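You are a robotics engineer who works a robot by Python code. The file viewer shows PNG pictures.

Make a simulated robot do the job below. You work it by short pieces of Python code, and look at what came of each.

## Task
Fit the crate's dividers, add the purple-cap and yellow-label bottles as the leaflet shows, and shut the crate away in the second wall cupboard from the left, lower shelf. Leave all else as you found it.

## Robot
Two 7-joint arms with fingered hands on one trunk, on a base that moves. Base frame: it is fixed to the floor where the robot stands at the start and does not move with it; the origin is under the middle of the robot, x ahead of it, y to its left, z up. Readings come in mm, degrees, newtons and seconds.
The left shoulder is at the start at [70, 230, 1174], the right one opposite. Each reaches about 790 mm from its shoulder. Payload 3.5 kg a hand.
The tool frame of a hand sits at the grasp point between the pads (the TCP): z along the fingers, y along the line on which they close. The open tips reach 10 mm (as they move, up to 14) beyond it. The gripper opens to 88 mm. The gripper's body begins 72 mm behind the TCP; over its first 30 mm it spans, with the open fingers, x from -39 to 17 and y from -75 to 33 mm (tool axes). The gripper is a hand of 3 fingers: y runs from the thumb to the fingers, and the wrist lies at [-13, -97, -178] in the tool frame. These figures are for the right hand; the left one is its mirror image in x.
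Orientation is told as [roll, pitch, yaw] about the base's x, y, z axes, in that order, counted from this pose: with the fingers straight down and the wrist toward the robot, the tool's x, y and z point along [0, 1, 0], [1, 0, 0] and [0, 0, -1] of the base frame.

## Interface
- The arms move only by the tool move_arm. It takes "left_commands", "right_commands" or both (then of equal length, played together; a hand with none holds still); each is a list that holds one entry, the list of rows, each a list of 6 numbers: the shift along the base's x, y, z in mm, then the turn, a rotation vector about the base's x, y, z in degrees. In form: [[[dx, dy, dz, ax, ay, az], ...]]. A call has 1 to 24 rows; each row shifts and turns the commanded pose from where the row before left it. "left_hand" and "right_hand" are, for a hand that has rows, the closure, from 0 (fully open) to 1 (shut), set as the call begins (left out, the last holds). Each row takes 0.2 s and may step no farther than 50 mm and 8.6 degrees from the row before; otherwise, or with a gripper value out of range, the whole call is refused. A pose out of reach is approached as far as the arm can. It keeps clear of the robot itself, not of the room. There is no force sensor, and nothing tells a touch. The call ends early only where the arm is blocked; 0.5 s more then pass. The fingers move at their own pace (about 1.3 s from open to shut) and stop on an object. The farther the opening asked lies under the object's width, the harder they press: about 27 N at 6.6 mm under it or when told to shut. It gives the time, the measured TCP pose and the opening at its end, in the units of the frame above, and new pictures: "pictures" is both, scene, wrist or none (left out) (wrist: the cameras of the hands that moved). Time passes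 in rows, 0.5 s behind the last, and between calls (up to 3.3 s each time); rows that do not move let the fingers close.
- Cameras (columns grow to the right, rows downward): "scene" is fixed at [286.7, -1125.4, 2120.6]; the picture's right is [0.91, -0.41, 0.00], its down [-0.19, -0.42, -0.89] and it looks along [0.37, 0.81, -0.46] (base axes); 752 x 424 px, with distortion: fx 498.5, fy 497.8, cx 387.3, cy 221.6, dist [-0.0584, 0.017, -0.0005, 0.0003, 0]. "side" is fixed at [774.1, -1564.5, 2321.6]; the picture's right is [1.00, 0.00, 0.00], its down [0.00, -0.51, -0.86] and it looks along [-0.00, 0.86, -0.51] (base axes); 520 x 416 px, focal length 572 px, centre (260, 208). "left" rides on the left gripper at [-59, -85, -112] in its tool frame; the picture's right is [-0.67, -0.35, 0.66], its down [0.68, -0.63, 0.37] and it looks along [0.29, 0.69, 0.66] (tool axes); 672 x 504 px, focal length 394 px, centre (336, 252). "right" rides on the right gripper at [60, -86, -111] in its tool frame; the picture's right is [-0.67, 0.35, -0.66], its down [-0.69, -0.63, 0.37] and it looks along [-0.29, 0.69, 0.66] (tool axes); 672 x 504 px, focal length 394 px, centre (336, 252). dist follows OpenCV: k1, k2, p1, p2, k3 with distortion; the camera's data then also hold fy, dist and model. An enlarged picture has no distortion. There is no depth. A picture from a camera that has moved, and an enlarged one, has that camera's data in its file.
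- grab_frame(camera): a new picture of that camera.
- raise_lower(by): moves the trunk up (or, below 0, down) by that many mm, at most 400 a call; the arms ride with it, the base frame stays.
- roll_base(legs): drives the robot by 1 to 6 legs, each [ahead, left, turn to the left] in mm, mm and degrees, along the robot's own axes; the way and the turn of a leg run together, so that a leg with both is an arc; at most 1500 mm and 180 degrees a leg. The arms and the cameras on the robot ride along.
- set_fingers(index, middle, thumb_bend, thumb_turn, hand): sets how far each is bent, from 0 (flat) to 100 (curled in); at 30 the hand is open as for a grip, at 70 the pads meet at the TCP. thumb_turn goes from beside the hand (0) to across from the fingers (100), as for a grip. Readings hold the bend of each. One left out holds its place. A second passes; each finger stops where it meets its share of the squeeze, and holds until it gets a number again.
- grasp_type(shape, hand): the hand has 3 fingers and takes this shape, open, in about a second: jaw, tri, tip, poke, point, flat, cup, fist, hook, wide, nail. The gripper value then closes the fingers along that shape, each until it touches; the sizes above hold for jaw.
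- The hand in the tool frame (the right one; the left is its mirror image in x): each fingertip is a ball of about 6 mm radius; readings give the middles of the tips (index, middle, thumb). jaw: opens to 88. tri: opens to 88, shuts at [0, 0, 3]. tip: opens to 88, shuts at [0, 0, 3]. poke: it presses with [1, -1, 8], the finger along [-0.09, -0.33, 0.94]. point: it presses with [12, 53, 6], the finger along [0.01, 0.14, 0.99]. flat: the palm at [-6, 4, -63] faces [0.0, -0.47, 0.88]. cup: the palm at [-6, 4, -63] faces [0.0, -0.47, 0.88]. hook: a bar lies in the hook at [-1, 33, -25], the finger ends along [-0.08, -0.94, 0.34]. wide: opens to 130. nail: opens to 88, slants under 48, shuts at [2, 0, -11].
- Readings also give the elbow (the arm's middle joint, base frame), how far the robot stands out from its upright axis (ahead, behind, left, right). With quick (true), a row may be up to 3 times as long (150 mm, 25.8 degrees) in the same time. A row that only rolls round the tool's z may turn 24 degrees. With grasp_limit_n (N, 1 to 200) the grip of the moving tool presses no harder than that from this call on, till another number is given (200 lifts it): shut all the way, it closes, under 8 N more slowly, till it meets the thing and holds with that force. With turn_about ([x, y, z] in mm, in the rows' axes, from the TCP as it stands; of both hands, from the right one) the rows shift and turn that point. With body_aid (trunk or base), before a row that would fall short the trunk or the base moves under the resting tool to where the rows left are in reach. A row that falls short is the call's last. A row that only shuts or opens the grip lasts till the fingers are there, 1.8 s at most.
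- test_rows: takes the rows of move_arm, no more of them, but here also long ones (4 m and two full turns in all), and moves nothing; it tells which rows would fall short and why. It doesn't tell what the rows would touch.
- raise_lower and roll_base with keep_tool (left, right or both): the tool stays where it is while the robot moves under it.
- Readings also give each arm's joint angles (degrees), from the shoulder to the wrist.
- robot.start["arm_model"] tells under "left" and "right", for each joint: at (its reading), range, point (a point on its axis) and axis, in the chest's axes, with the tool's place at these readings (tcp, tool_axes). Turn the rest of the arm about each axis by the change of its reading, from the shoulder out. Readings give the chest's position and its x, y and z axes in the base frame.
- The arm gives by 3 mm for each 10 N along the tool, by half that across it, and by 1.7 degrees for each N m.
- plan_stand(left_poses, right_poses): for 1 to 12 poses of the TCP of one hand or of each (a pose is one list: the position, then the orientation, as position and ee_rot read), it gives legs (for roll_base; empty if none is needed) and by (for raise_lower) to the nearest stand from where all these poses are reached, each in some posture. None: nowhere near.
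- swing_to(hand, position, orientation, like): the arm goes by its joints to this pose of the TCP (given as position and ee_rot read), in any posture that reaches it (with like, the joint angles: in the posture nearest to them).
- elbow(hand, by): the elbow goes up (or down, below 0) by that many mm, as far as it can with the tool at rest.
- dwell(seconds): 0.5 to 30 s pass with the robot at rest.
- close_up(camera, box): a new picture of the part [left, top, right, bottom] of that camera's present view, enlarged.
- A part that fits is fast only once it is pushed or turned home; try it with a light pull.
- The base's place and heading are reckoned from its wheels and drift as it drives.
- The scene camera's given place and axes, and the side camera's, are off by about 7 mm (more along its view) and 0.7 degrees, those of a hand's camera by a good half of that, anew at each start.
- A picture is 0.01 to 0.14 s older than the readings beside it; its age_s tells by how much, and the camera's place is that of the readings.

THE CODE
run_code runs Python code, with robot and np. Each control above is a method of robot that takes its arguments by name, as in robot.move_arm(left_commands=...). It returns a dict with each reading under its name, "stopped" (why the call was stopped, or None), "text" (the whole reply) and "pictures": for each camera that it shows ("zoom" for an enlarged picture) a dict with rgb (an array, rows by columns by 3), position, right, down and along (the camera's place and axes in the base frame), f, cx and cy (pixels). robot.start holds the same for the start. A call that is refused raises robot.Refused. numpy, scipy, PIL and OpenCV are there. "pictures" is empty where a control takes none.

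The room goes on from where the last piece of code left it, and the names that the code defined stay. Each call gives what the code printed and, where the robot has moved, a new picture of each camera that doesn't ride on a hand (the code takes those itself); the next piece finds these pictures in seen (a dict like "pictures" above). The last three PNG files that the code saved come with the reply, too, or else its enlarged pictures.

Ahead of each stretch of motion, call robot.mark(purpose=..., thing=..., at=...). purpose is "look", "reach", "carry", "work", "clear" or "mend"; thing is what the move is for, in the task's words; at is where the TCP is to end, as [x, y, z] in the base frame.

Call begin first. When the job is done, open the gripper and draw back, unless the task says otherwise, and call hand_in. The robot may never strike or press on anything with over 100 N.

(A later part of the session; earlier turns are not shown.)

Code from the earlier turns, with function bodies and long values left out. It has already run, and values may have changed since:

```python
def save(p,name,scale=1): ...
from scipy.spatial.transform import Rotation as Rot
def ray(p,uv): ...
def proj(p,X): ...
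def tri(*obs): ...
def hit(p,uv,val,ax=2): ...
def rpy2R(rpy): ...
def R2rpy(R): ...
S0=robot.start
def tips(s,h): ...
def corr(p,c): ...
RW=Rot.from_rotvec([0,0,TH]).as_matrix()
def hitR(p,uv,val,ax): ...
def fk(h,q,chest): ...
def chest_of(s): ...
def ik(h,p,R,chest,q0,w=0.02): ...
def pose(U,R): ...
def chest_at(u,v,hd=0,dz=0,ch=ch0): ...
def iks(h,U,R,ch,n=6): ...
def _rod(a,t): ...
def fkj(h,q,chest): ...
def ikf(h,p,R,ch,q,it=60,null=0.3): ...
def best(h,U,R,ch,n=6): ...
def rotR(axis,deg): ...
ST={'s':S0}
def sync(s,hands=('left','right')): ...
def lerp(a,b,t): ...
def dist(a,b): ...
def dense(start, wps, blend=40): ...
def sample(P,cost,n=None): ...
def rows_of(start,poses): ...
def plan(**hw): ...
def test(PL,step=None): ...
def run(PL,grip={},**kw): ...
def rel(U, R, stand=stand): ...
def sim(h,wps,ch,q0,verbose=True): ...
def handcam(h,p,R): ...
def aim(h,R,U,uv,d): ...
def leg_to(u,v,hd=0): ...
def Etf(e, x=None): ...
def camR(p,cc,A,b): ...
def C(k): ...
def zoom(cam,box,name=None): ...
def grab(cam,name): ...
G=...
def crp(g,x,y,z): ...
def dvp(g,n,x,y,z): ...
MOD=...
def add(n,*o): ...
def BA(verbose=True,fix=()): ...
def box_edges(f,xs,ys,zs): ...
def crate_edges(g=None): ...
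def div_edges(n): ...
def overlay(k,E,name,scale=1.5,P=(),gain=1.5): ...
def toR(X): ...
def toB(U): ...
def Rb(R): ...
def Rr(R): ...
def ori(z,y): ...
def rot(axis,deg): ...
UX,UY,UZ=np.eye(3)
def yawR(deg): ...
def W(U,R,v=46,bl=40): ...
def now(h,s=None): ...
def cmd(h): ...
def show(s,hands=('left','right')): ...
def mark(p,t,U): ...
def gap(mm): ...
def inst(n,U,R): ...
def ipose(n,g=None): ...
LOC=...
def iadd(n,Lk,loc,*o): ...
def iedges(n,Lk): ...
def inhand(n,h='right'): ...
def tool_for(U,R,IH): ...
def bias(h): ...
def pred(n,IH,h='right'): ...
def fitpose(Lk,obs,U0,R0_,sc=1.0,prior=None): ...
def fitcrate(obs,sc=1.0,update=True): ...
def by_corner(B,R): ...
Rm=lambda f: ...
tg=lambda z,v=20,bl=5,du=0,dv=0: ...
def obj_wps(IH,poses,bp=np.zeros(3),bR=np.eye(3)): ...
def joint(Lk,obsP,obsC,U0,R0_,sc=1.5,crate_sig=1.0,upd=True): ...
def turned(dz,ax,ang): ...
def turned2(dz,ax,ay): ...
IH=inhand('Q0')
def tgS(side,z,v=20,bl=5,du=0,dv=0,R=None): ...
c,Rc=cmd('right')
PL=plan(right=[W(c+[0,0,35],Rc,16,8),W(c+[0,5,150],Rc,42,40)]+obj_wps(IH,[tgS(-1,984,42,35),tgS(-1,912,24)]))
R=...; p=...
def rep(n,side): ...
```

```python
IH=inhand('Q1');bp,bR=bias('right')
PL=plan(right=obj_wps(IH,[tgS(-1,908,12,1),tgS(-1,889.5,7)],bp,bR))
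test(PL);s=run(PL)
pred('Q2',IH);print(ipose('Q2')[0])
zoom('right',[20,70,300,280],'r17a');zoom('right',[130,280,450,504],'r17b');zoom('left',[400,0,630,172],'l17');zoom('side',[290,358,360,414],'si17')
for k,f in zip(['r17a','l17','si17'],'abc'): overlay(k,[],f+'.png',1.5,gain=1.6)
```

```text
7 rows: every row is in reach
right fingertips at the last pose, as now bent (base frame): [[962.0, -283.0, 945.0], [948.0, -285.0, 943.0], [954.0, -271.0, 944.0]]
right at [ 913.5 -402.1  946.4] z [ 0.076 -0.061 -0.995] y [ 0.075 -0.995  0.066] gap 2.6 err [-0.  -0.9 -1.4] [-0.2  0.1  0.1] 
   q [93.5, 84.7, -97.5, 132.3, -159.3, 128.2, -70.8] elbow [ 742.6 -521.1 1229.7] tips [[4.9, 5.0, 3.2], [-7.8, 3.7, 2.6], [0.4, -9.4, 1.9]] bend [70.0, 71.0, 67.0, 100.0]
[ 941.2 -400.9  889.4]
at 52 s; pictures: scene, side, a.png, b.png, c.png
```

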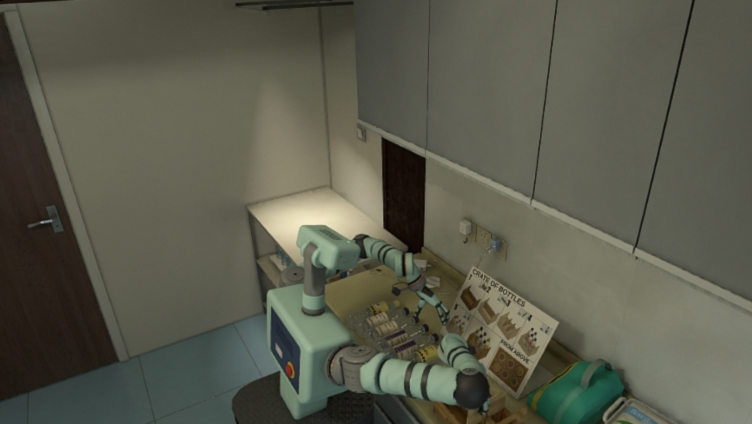

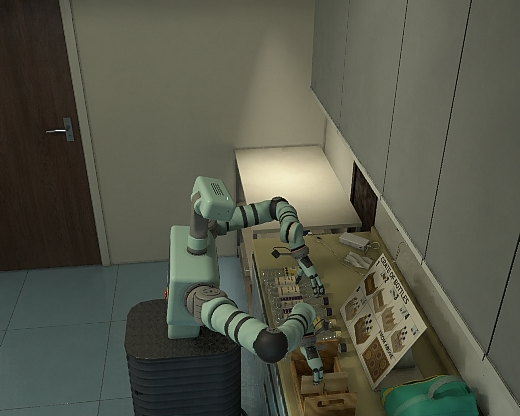

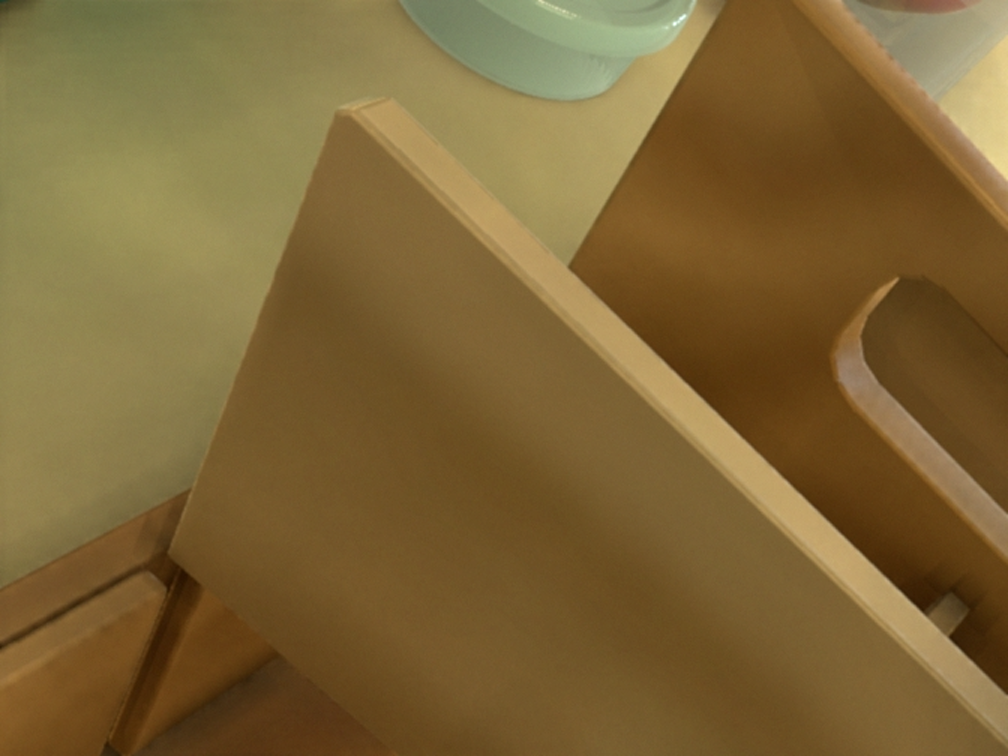

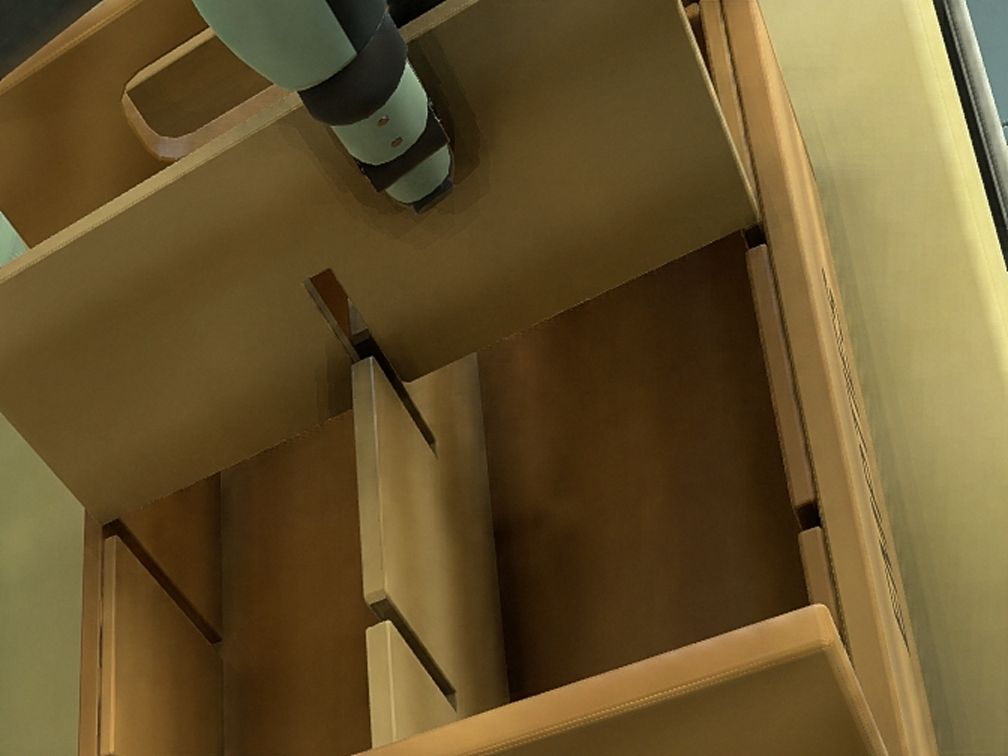

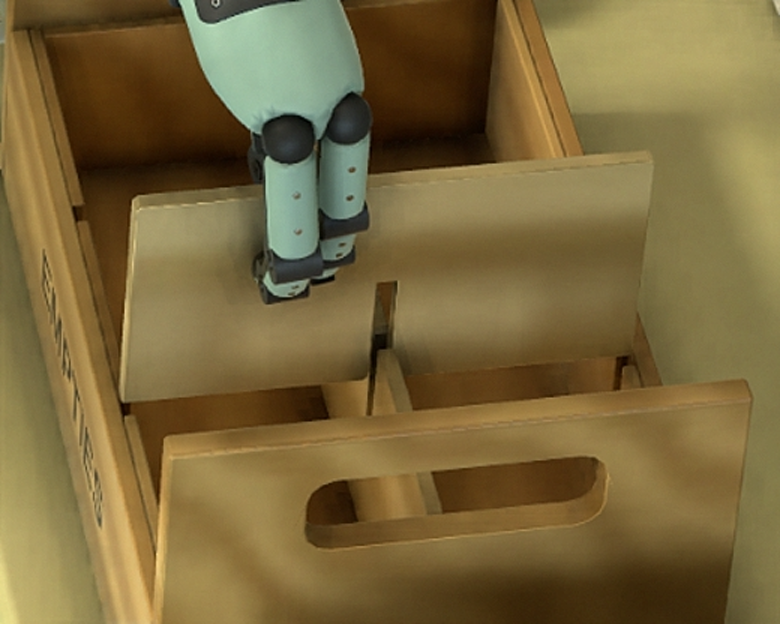

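```python
overlay('r17b',[],'a.png',1.5,gain=1.6);overlay('r17b',iedges('Q2','SL')+crate_edges(),'b.png',1.5,gain=1.6)
```

```text
at 52 s; pictures: a.png, b.png
```

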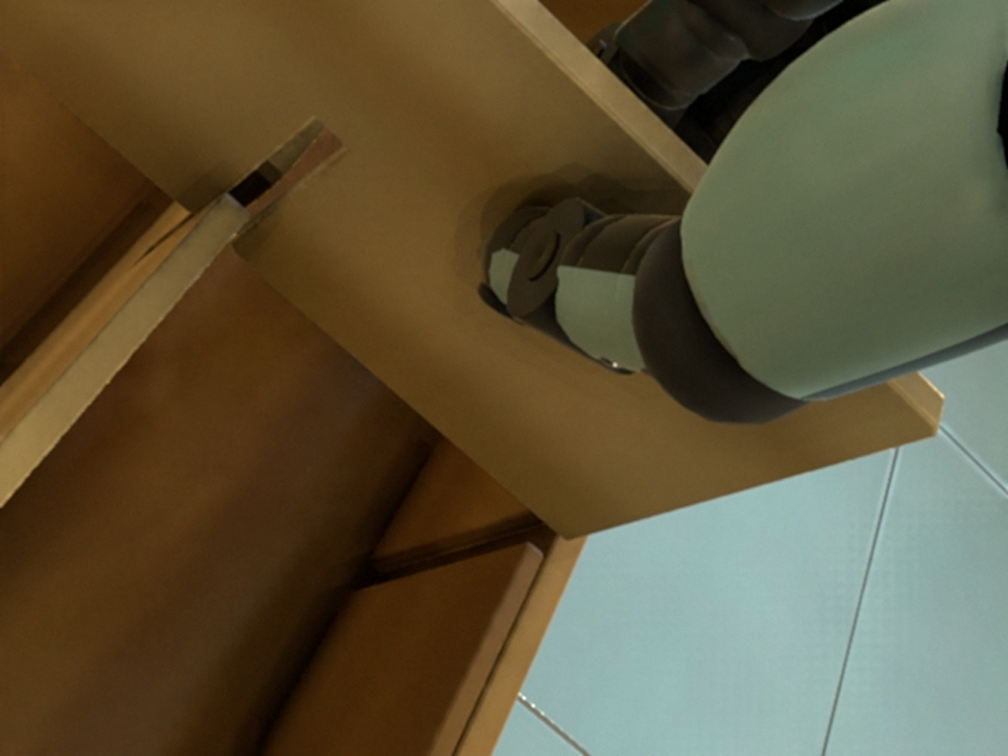

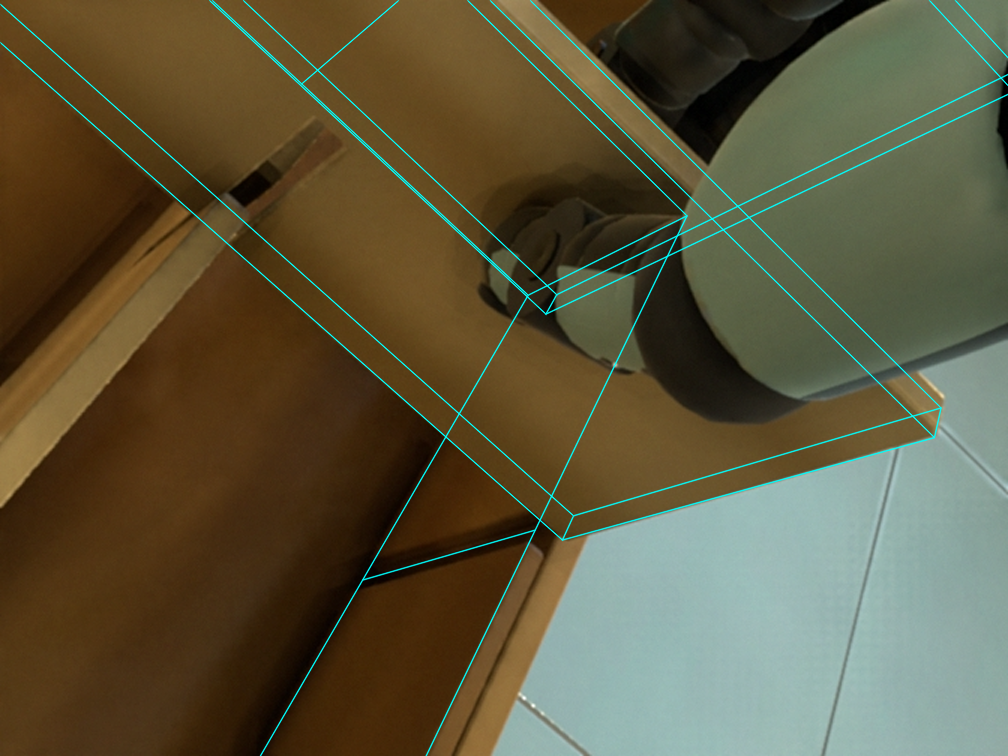

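```python
for nm,sx in(('B',1),('F',-1)):
    for k,sy in(('1',-1),('2',1)):
        for t_,d in(('N',3.3),('S',-3.3)): MOD['g'+nm+k+'t'+t_]=lambda g,sx=sx,sy=sy,d=d:crp(g,sx*g['ai'],sy*g['vg']+d,g['Hs'])
p,R=joint('SL',[('r17a','t+',(338,112)),('r17a','b+',(167,553)),('r17b','t-',(937,435)),('r17b','b-',(566,540)),('r17b','sl',(330,130)),
('l17','b+',(103,526)),('l17','b-',(762,223)),('l17','sl',(317,274)),('si17','t+f',(653,163)),('si17','t-f',(134,208)),('si17','b-f',(120,404)),('si17','b+f',(632,355)),('si17','slf',(387,282))],
[('r17a','gB1tN',(167,594)),('r17b','gF1b',(362,580)),('r17b','gF1tN',(526,542)),('l17','gB1tN',(119,536)),('l17','gF1tN',(748,251)),('l17','gF2t',(800,522)),('l17','gB1b',(221,644)),('l17','LtfI',(825,604)),('si17','gF1tS',(136,414)),('si17','gB1tS',(622,368)),('si17','RtfI',(164,436)),('si17','RtbI',(746,379))],*ipose('Q2'))
inst('Q2',p,R);rep('Q2',-1)
```

```text
big [('l17', 'b-', [0.2, -2.2])]
crate [ 941.24 -362.4    -0.22] cams ['left', 'right'] [-0.33  0.02 -0.48  0.03  0.   -0.04  0.11  0.28 -2.42  0.1   0.14  0.21]
[ 940.6 -399.9  890.1] [-0.2  0.4  0.2]
1 [-0.5 -0.6  4.1]
0 [-0.5 -0.8  4.6]
-1 [-0.5 -1.   5.2]
at 52 s; pictures: none, as the robot has not moved
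```

```python
IH=inhand('Q2');bp,bR=bias('right')
test(plan(right=obj_wps(IH,[tgS(-1,888,3,1),tgS(-1,826,12)],bp,bR)))
PL=plan(right=obj_wps(IH,[tgS(-1,888,3,1),tgS(-1,877,5)],bp,bR))
s=run(PL)
zoom('right',[130,280,450,504],'r18b');zoom('left',[400,0,630,172],'l18')
for k,f in zip(['r18b','l18'],'abc'): overlay(k,[],f+'.png',1.5,gain=1.6)
```

```text
8 rows: every row is in reach
right fingertips at the last pose, as now bent (base frame): [[962.0, -282.0, 880.0], [948.0, -284.0, 879.0], [954.0, -270.0, 880.0]]
right at [ 912.2 -400.9  933.2] z [ 0.085 -0.058 -0.995] y [ 0.073 -0.995  0.065] gap 2.6 err [-1.4 -0.4 -1.2] [-0.3 -0.   0.2] 
   q [91.2, 83.9, -97.6, 132.3, -160.4, 126.7, -68.1] elbow [ 743.5 -521.9 1225.2] tips [[4.9, 5.0, 3.2], [-7.8, 3.7, 2.6], [0.4, -9.4, 1.9]] bend [70.0, 71.0, 67.0, 100.0]
at 53 s; pictures: scene, side, a.png, b.png
```

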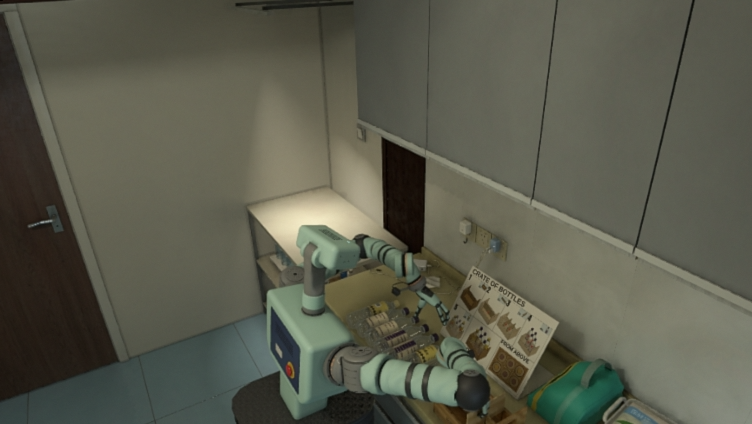

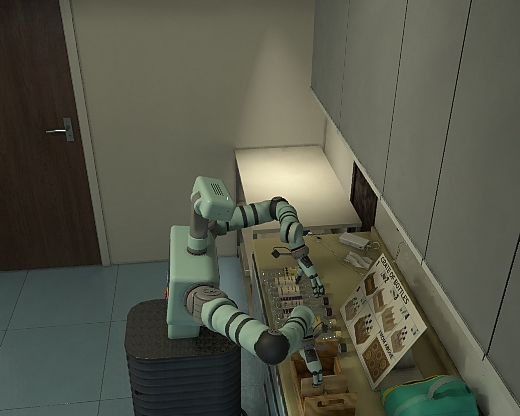

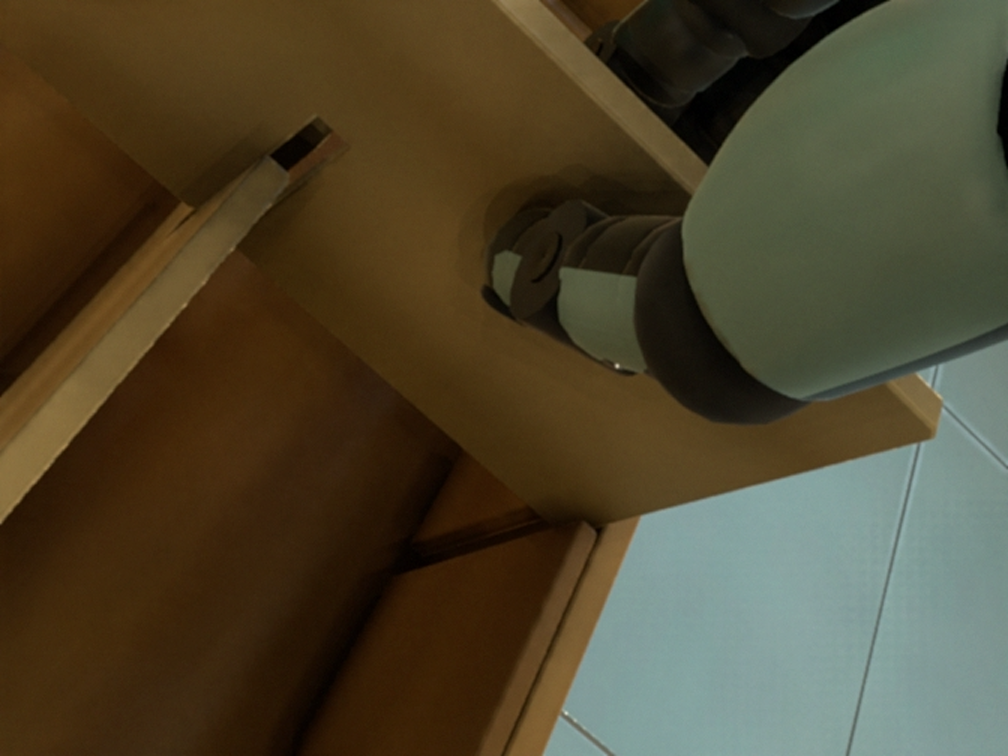

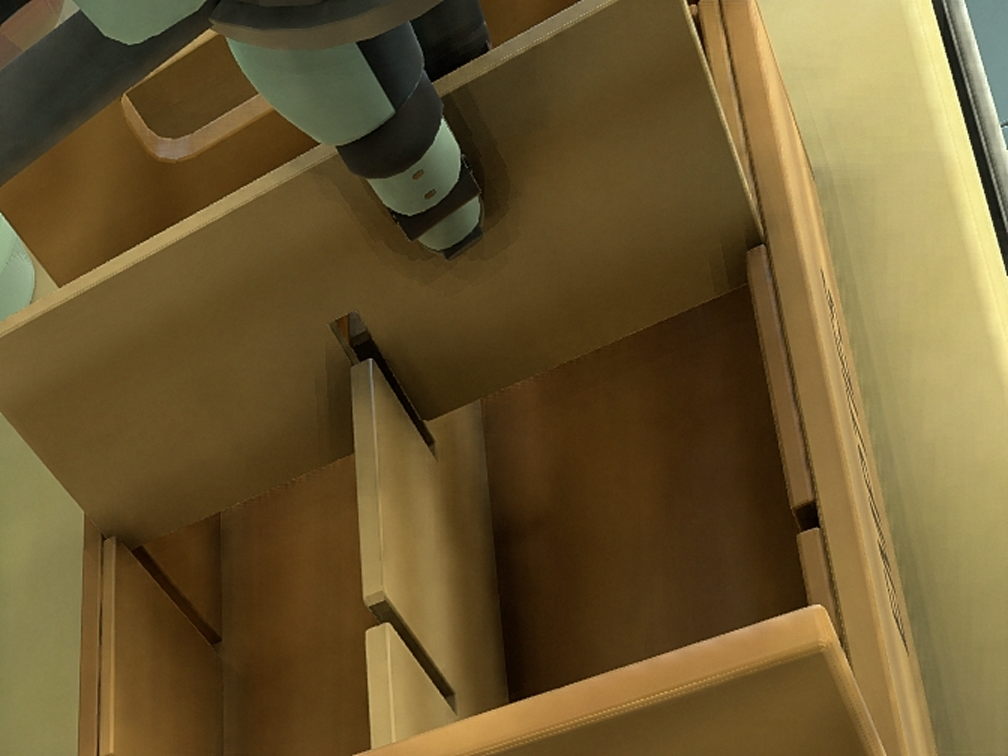

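```python
PL=plan(right=obj_wps(IH,[tgS(-1,826,12)],bp,bR))
s=run(PL)
zoom('left',[400,0,630,172],'l19');zoom('side',[290,358,360,414],'si19');grab('right','R19')
inst('Q3',*tgS(-1,G['z0']+G['hf'])[:2])
for k,f in zip(['R19','l19','si19'],'abc'): overlay(k,iedges('Q3','SL'),f+'.png',1.5,gain=1.5)
p0=np.array(S0['right_position'])@RW;Rs=RW.T@rpy2R(S0['right_ee_rot'])
def tool_hit(k,uv,x,p0=p0,Rs=Rs):
    o,d=ray(C(k),uv);o=Rs.T@(o-p0);d=Rs.T@d;return o+d*(x-o[0])/d[0]
for uv in [(166,345),(175,280),(189,190),(194,150),(196,123),(150,105)]: print('thumb',tool_hit('sc_rh',uv,0))
for uv in [(580,280),(592,235),(583,165),(477,70),(445,35)]: print('fing',tool_hit('sc_rh',uv,-12))
for uv in [(100,111),(45,90),(15,50)]: print('ring',tool_hit('sc_rh',uv,-40))
for uv in [(118,362),(126,320),(131,292),(104,281),(80,277),(65,258)]: print('side',tool_hit('si_hands',uv,-12))
```

```text
right at [ 912.8 -400.6  883.5] z [ 0.085 -0.058 -0.995] y [ 0.073 -0.995  0.065] gap 2.7 err [-0.9 -0.1  0.1] [-0.3 -0.   0.2] 
   q [91.0, 78.8, -106.9, 129.3, -159.7, 117.2, -57.0] elbow [ 769.  -509.3 1207.8] tips [[4.9, 5.0, 3.2], [-9.3, 4.6, 3.2], [-1.1, -7.9, 1.1]] bend [70.0, 70.0, 67.0, 100.0]
thumb [  0.  -57.6  -1. ]
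thumb [  0.  -52.4 -21.3]
thumb [ -0. -45. -49.]
thumb [  0.  -42.1 -61.2]
thumb [  0.  -40.4 -69.5]
thumb [  0.  -51.4 -78.5]
fing [-12.   55.5   5.1]
fing [-12.   60.2  -9. ]
fing [-12.   59.8 -33. ]
fing [-12.   33.7 -72.4]
fing [-12.   26.2 -85.9]
ring [ -40.   -67.9 -106.4]
ring [ -40.   -80.2 -116.4]
ring [ -40.   -85.6 -130. ]
side [-12.  -53.8  -5.1]
side [-12.  -42.4 -46.4]
side [-12.  -35.2 -73.4]
side [-12.  -56.  -83.8]
side [-12.  -75.1 -87.5]
side [ -12.   -85.  -105.3]
at 55 s; pictures: scene, side, a.png, b.png, c.png
```

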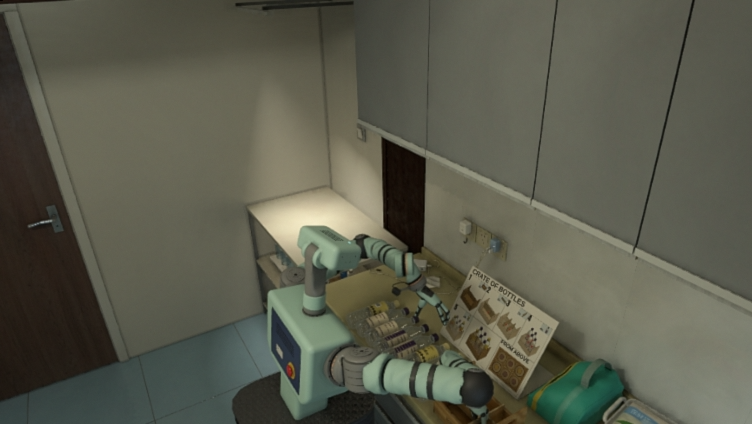

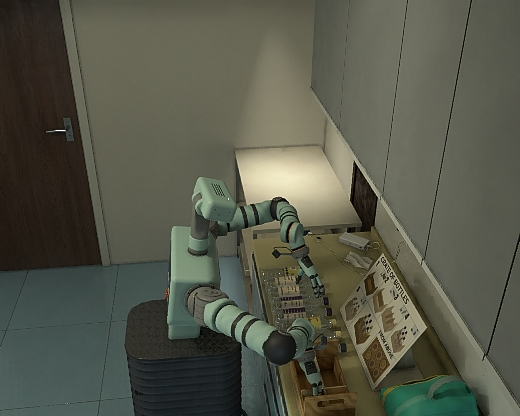

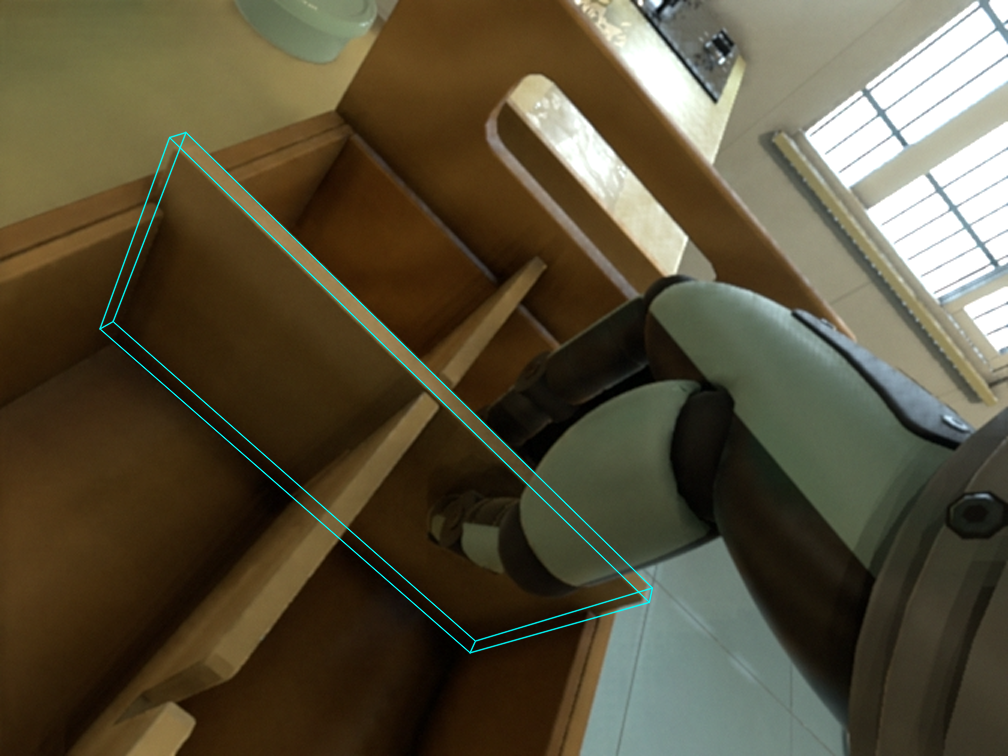

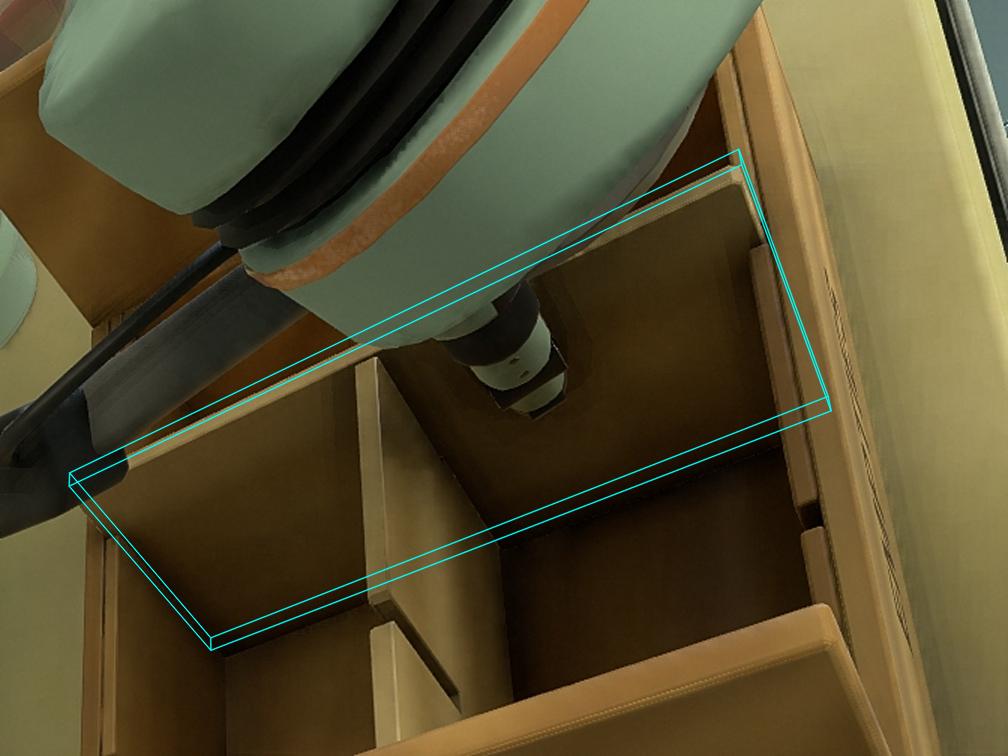

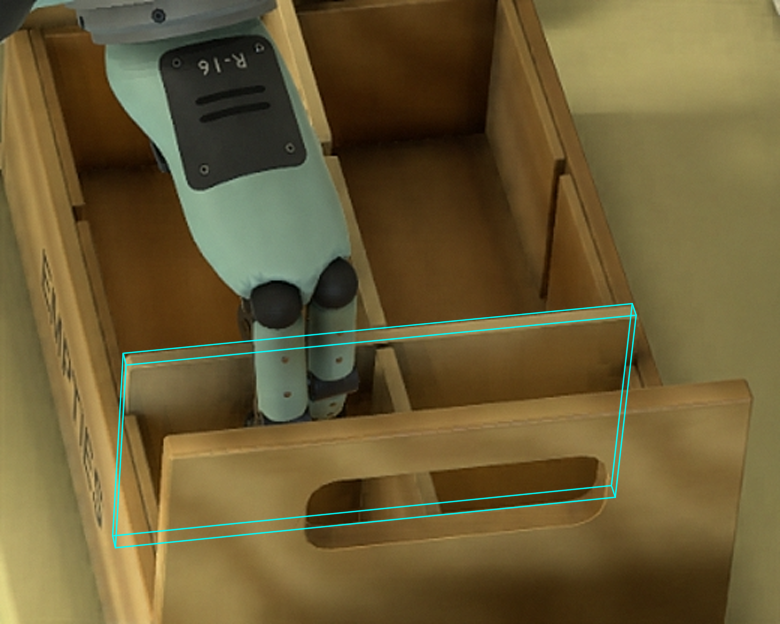

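```python
c,Rc=cmd('right')
RA=rot(UX,5)@yawR(-90+G['Ayaw']);uA=G['Au']-27;print(RA[:,2])
mark('clear','short divider',c+[0,0,110])
s=robot.move_arm(right_commands=[[[0]*6]],right_hand=gap(24));ST['s']=s;show(s,['right'])
PL=plan(right=[W(c+[0,0,45],Rc,30,10),W(c+[0,-5,125],Rc,42,30),W([uA,G['Av']-3,1008],RA,42,30),W([uA,G['Av']-1,930],RA,26)])
if test(PL):
    mark('reach','short divider',[uA,G['Av'],893])
    s=run(PL)
    grab('right','R20');overlay('R20',div_edges('A')+crate_edges(),'a.png',1.5,gain=1.2)
    zoom('side',[280,360,370,416],'si20');overlay('si20',[],'b.png')
    zoom('scene',[440,350,560,424],'sc20');overlay('sc20',[],'c.png')
```

```text
[ 0.   0.1 -1. ]
right at [ 912.6 -400.4  883.6] z [ 0.085 -0.058 -0.995] y [ 0.073 -0.995  0.065] gap 23.1 err [-1.   0.2  0.2] [-0.3 -0.   0.2] 
   q [91.0, 78.7, -106.9, 129.3, -159.8, 117.3, -57.0] elbow [ 769.  -509.3 1207.8] tips [[5.8, 17.6, 3.6], [-8.7, 18.0, 3.7], [-0.2, -18.1, 2.0]] bend [59.0, 59.0, 59.0, 100.0]
11 rows: every row is in reach
right fingertips at the last pose, as now bent (base frame): [[1001.0, -421.0, 923.0], [987.0, -423.0, 923.0], [991.0, -387.0, 928.0]]
right at [ 932.9 -531.5  929.9] z [-0.001  0.078 -0.997] y [ 0.009 -0.997 -0.078] gap 23.2 err [-1.8 -0.7 -0.1] [-0.5  0.   0.3] 
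   q [94.9, 98.2, -106.0, 112.7, -141.0, 98.7, -82.5] elbow [ 675.5 -548.  1238.3] tips [[5.8, 17.6, 3.6], [-8.7, 18.0, 3.7], [-0.2, -18.1, 2.0]] bend [59.0, 59.0, 59.0, 100.0]
at 59 s; pictures: scene, side, a.png, b.png, c.png
```

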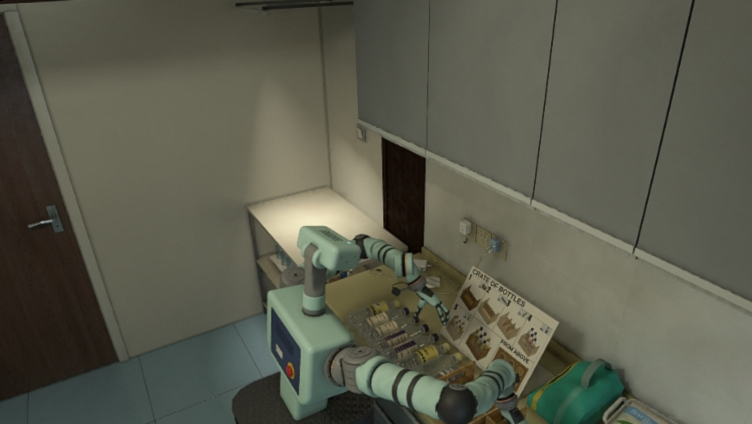

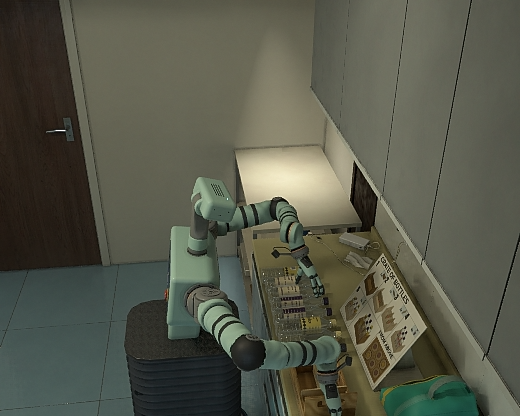

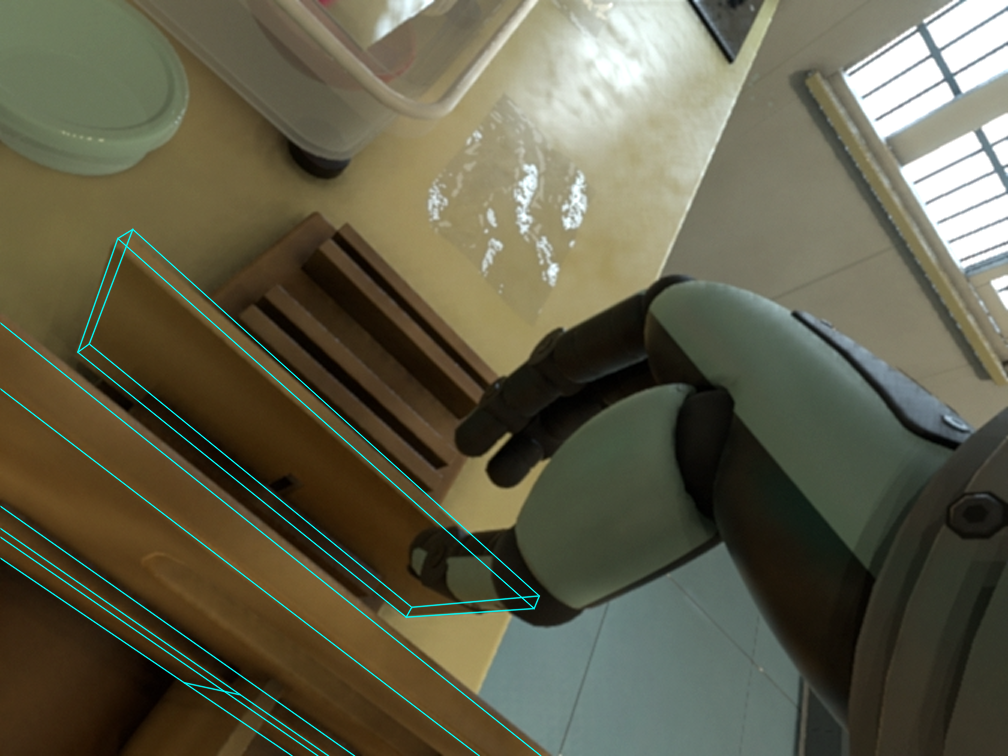

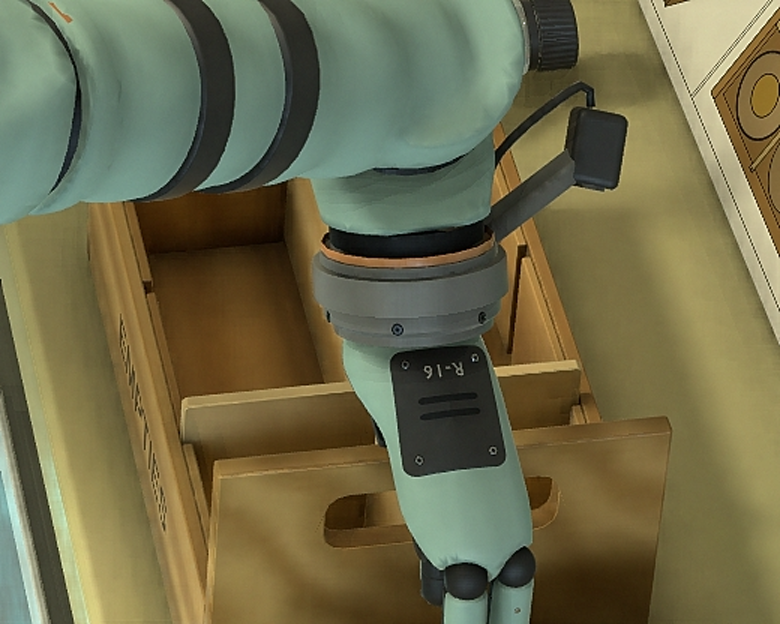

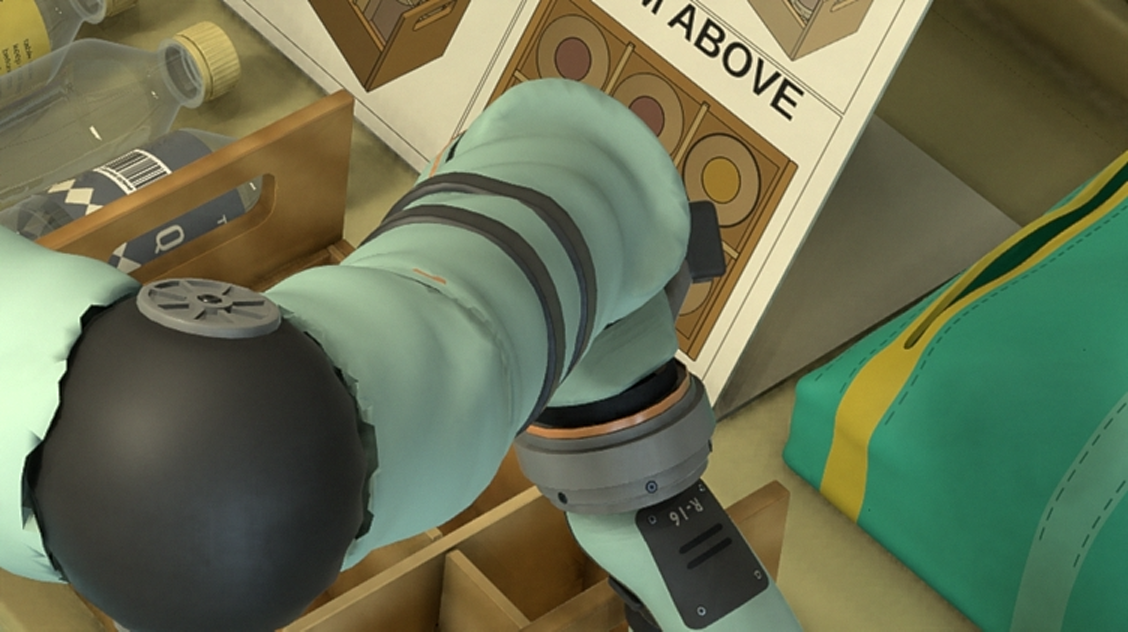

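```python
s=run(plan(right=[W([uA+1,G['Av']-0.5,893],RA,20)]))
s=robot.move_arm(right_commands=[[[0]*6]],right_hand=1.0,grasp_limit_n=7);ST['s']=s;show(s,['right'])
inst('Q4',[G['Au'],G['Av'],G['zd']],rot(UZ,G['Ayaw']));IH=inhand('Q4');print(IH[0])
c,Rc=cmd('right')
PL=plan(right=[W(c+[0,0,35],Rc,16,8),W(c+[0,0,155],Rc,42,35)]+obj_wps(IH,[tgS(1,988,42,35),tgS(1,917,24)]))
if 2<s['right_finger_gap']<6 and test(PL):
    mark('carry','short divider',tool_for(*tgS(1,829)[:2],IH)[0])
    s=run(PL)
    pred('Q5',IH);print(ipose('Q5')[0])
    zoom('right',[10,60,330,300],'r21a');zoom('right',[130,280,450,504],'r21b');zoom('left',[370,0,630,195],'l21');zoom('side',[285,345,365,409],'si21')
    for k,f in zip(['r21a','r21b','si21'],'abc'): overlay(k,[],f+'.png',1.5,gain=1.6)
```

```text
right at [ 933.4 -531.   891.2] z [-0.001  0.078 -0.997] y [ 0.009 -0.997 -0.078] gap 23.2 err [-2.3 -0.8 -1.8] [-0.5  0.   0.3] 
   q [89.6, 94.8, -106.5, 110.9, -141.3, 93.0, -76.6] elbow [ 692.5 -545.9 1223.1] tips [[5.8, 17.6, 3.6], [-8.7, 18.0, 3.7], [-0.2, -18.1, 2.0]] bend [59.0, 59.0, 59.0, 100.0]
right at [ 933.5 -531.2  891.2] z [-0.001  0.078 -0.997] y [ 0.009 -0.997 -0.078] gap 1.4 err [-2.2 -1.  -1.8] [-0.5  0.   0.3] 
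   q [89.6, 94.9, -106.5, 110.9, -141.4, 93.0, -76.6] elbow [ 692.5 -545.9 1223.1] tips [[4.5, 5.0, 3.0], [-8.6, 6.0, 3.3], [-0.5, -7.5, 2.4]] bend [70.0, 70.0, 69.0, 100.0]
[28.2  3.3 57.5]
at 61 s; pictures: scene, side
```

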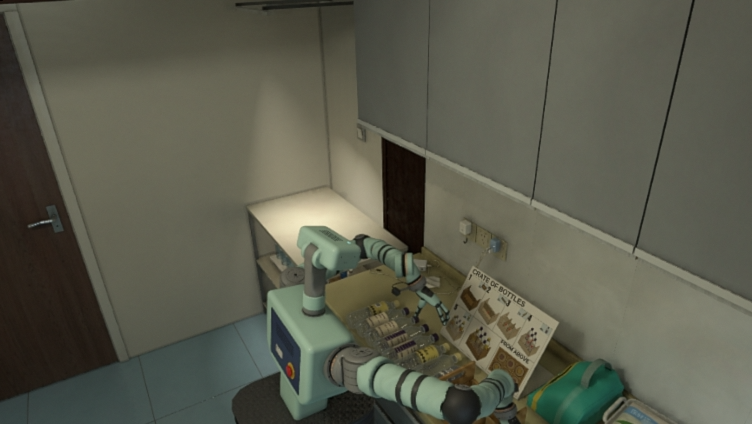

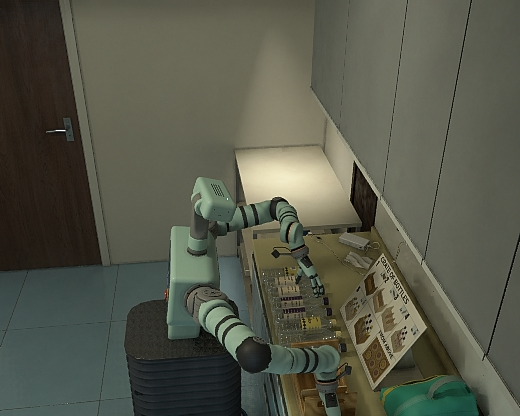

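```python
overlay('l21',[],'a.png',1.5,gain=1.6)
```

```text
Traceback (most recent call last):
  File "code68", line 1, in <module>
    overlay('l21',[],'a.png',1.5,gain=1.6)
    ~~~~~~~^^^^^^^^^^^^^^^^^^^^^^^^^^^^^^^
  File "code32", line 21, in overlay
    c=C(k);im=cv2.resize(np.clip(Z[k]['rgb'].astype(float)*gain,0,255).astype(np.uint8),None,fx=scale,fy=scale,interpolation=cv2.INTER_CUBIC)
  File "code31", line 14, in C
    def C(k): return camR(Z[k],CC[camof[k]],*Etf(ep[k]))
                          ~^^^
KeyError: 'l21'
at 61 s; pictures: none, as the robot has not moved
```

```python
grab('right','R20b');overlay('R20b',div_edges('A'),'a.png',1.2,gain=1.3);test(PL)
```

```text
14 rows: every row is in reach
right fingertips at the last pose, as now bent (base frame): [[951.0, -209.0, 970.0], [937.0, -212.0, 970.0], [944.0, -197.0, 972.0]]
at 61 s; pictures: scene, side, a.png
```

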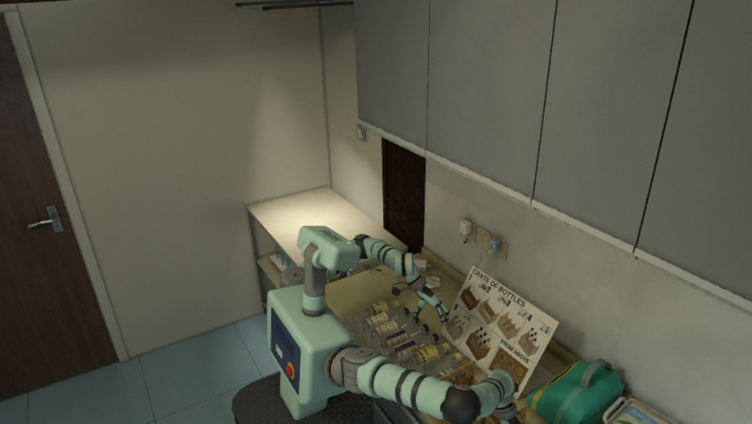

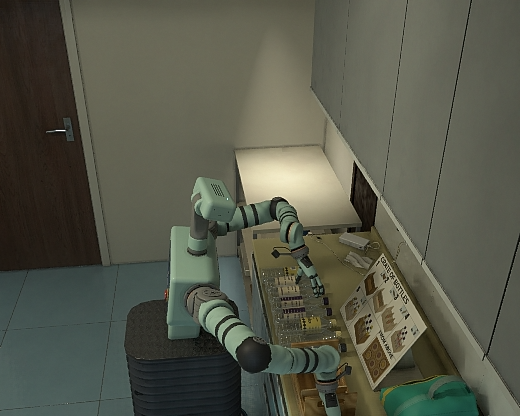

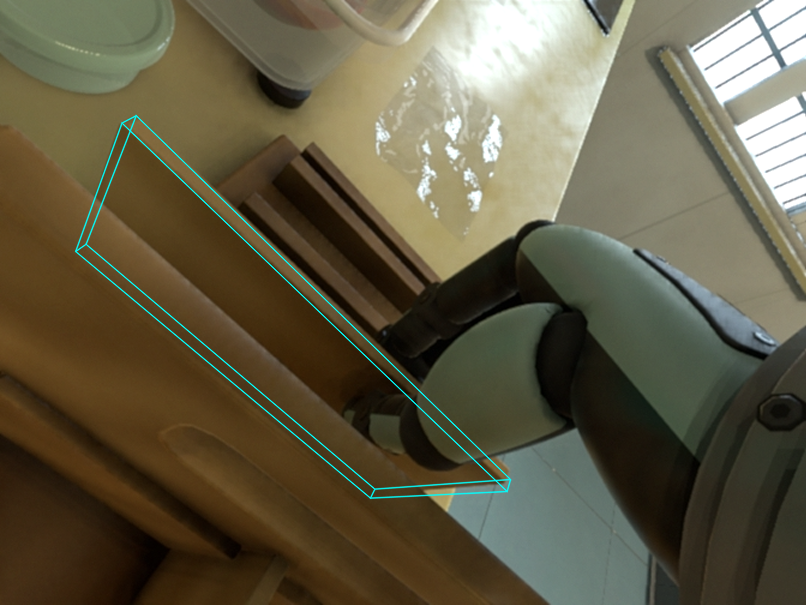

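```python
mark('carry','short divider',tool_for(*tgS(1,829)[:2],IH)[0])
s=run(PL)
pred('Q5',IH);print(ipose('Q5')[0])
zoom('right',[10,60,330,300],'r21a');zoom('right',[130,280,450,504],'r21b');zoom('left',[370,0,630,195],'l21');zoom('side',[285,345,365,409],'si21')
for k,f in zip(['r21a','r21b','si21'],'abc'): overlay(k,[],f+'.png',1.5,gain=1.6)
```

```text
right at [ 912.  -324.4  974. ] z [ 0.003  0.073 -0.997] y [ 0.002 -0.997 -0.073] gap 0.0 err [-1.2  2.6 -0.5] [-0.3 -0.2  0. ] 
   q [102.4, 76.1, -95.1, 129.3, -140.0, 128.8, -64.1] elbow [ 784.6 -488.7 1247.2] tips [[3.8, 4.6, 3.4], [-9.9, 6.1, 3.6], [-0.7, -7.9, 3.4]] bend [70.0, 70.0, 70.0, 100.0]
[ 940.4 -323.4  916.6]
at 65 s; pictures: scene, side, a.png, b.png, c.png
```

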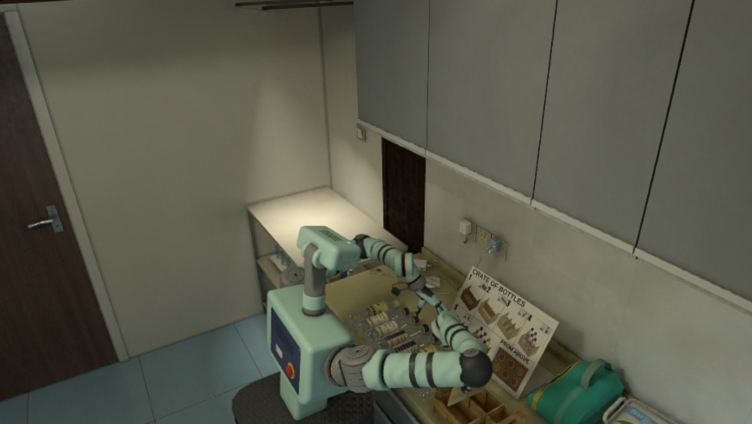

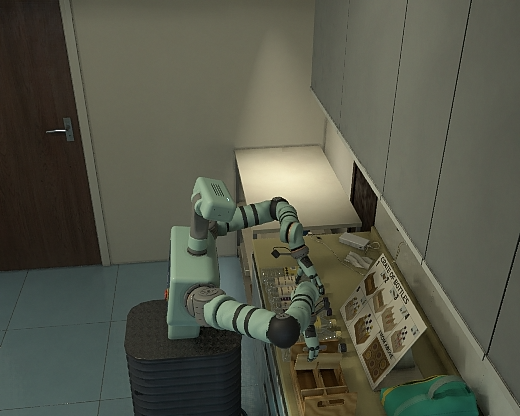

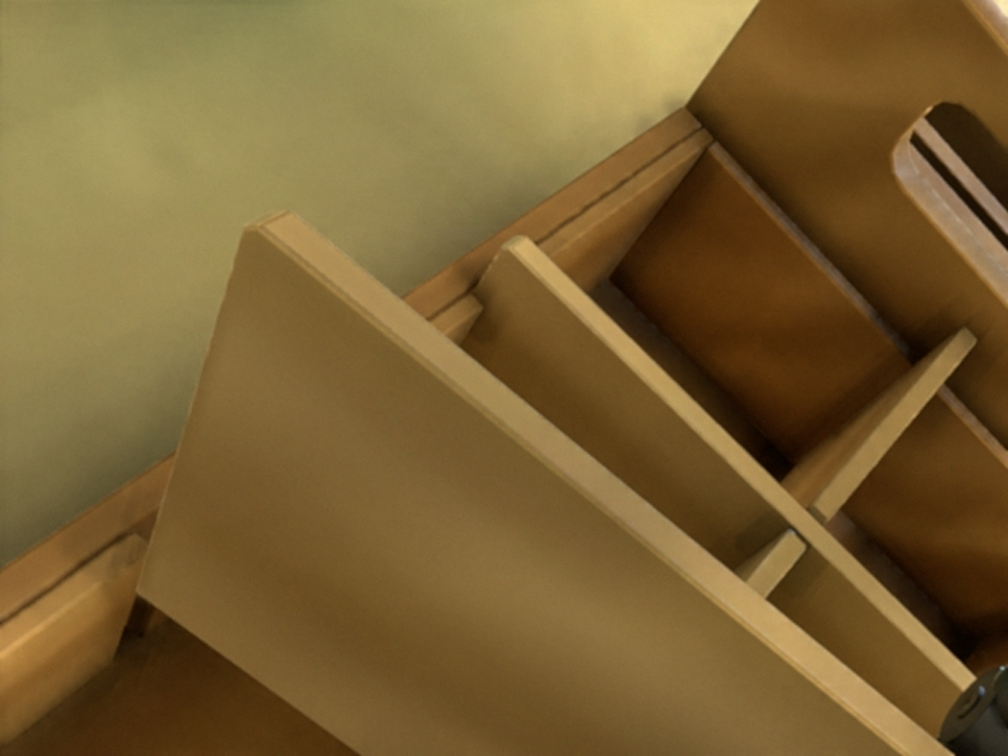

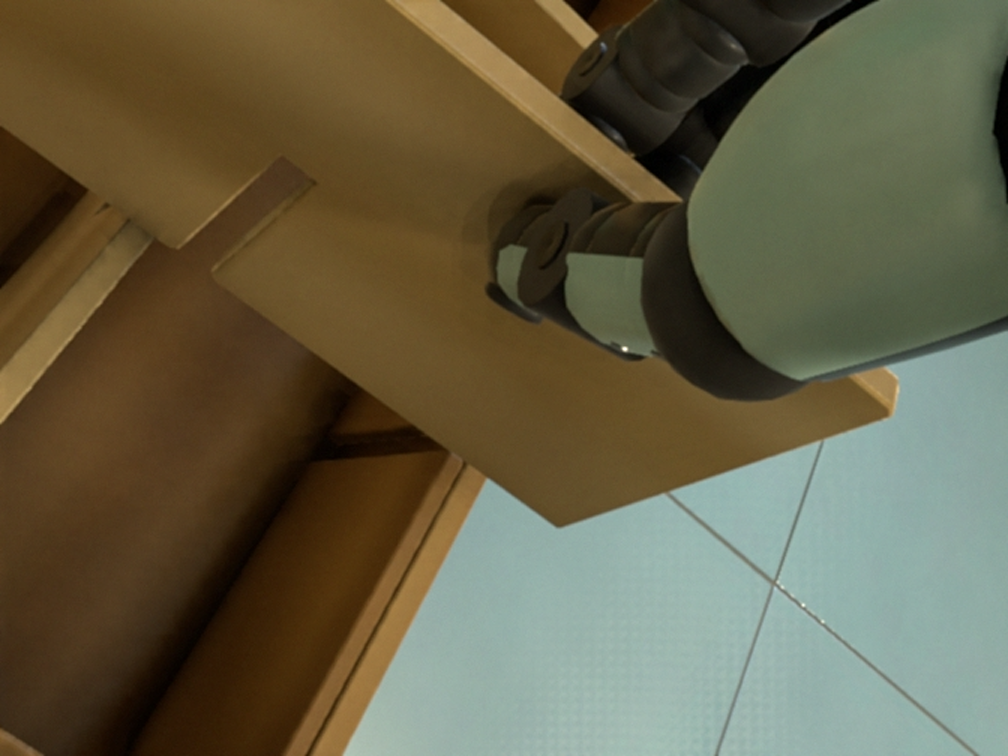

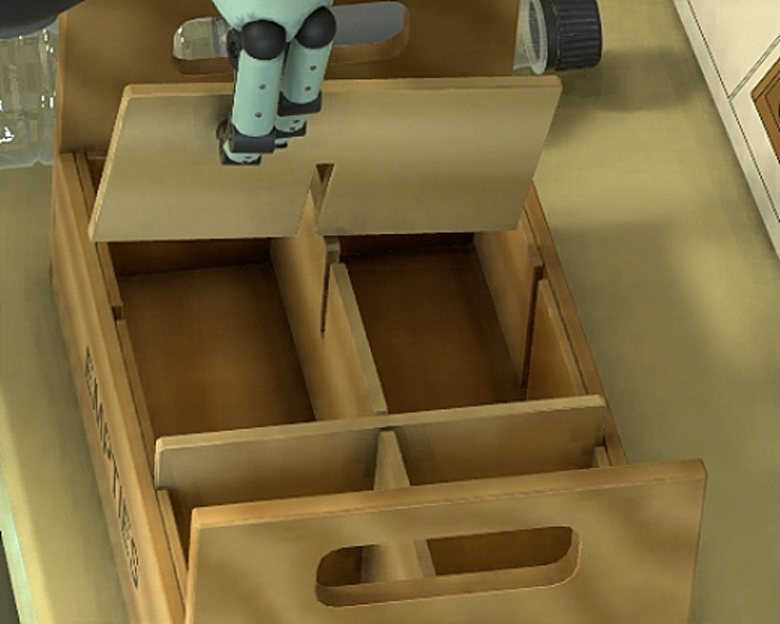

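```python
overlay('l21',[],'a.png',1.5,gain=1.6);zoom('scene',[425,350,535,424],'sc21');overlay('sc21',[],'b.png',1.5,gain=1.6)
```

```text
at 65 s; pictures: a.png, b.png
```

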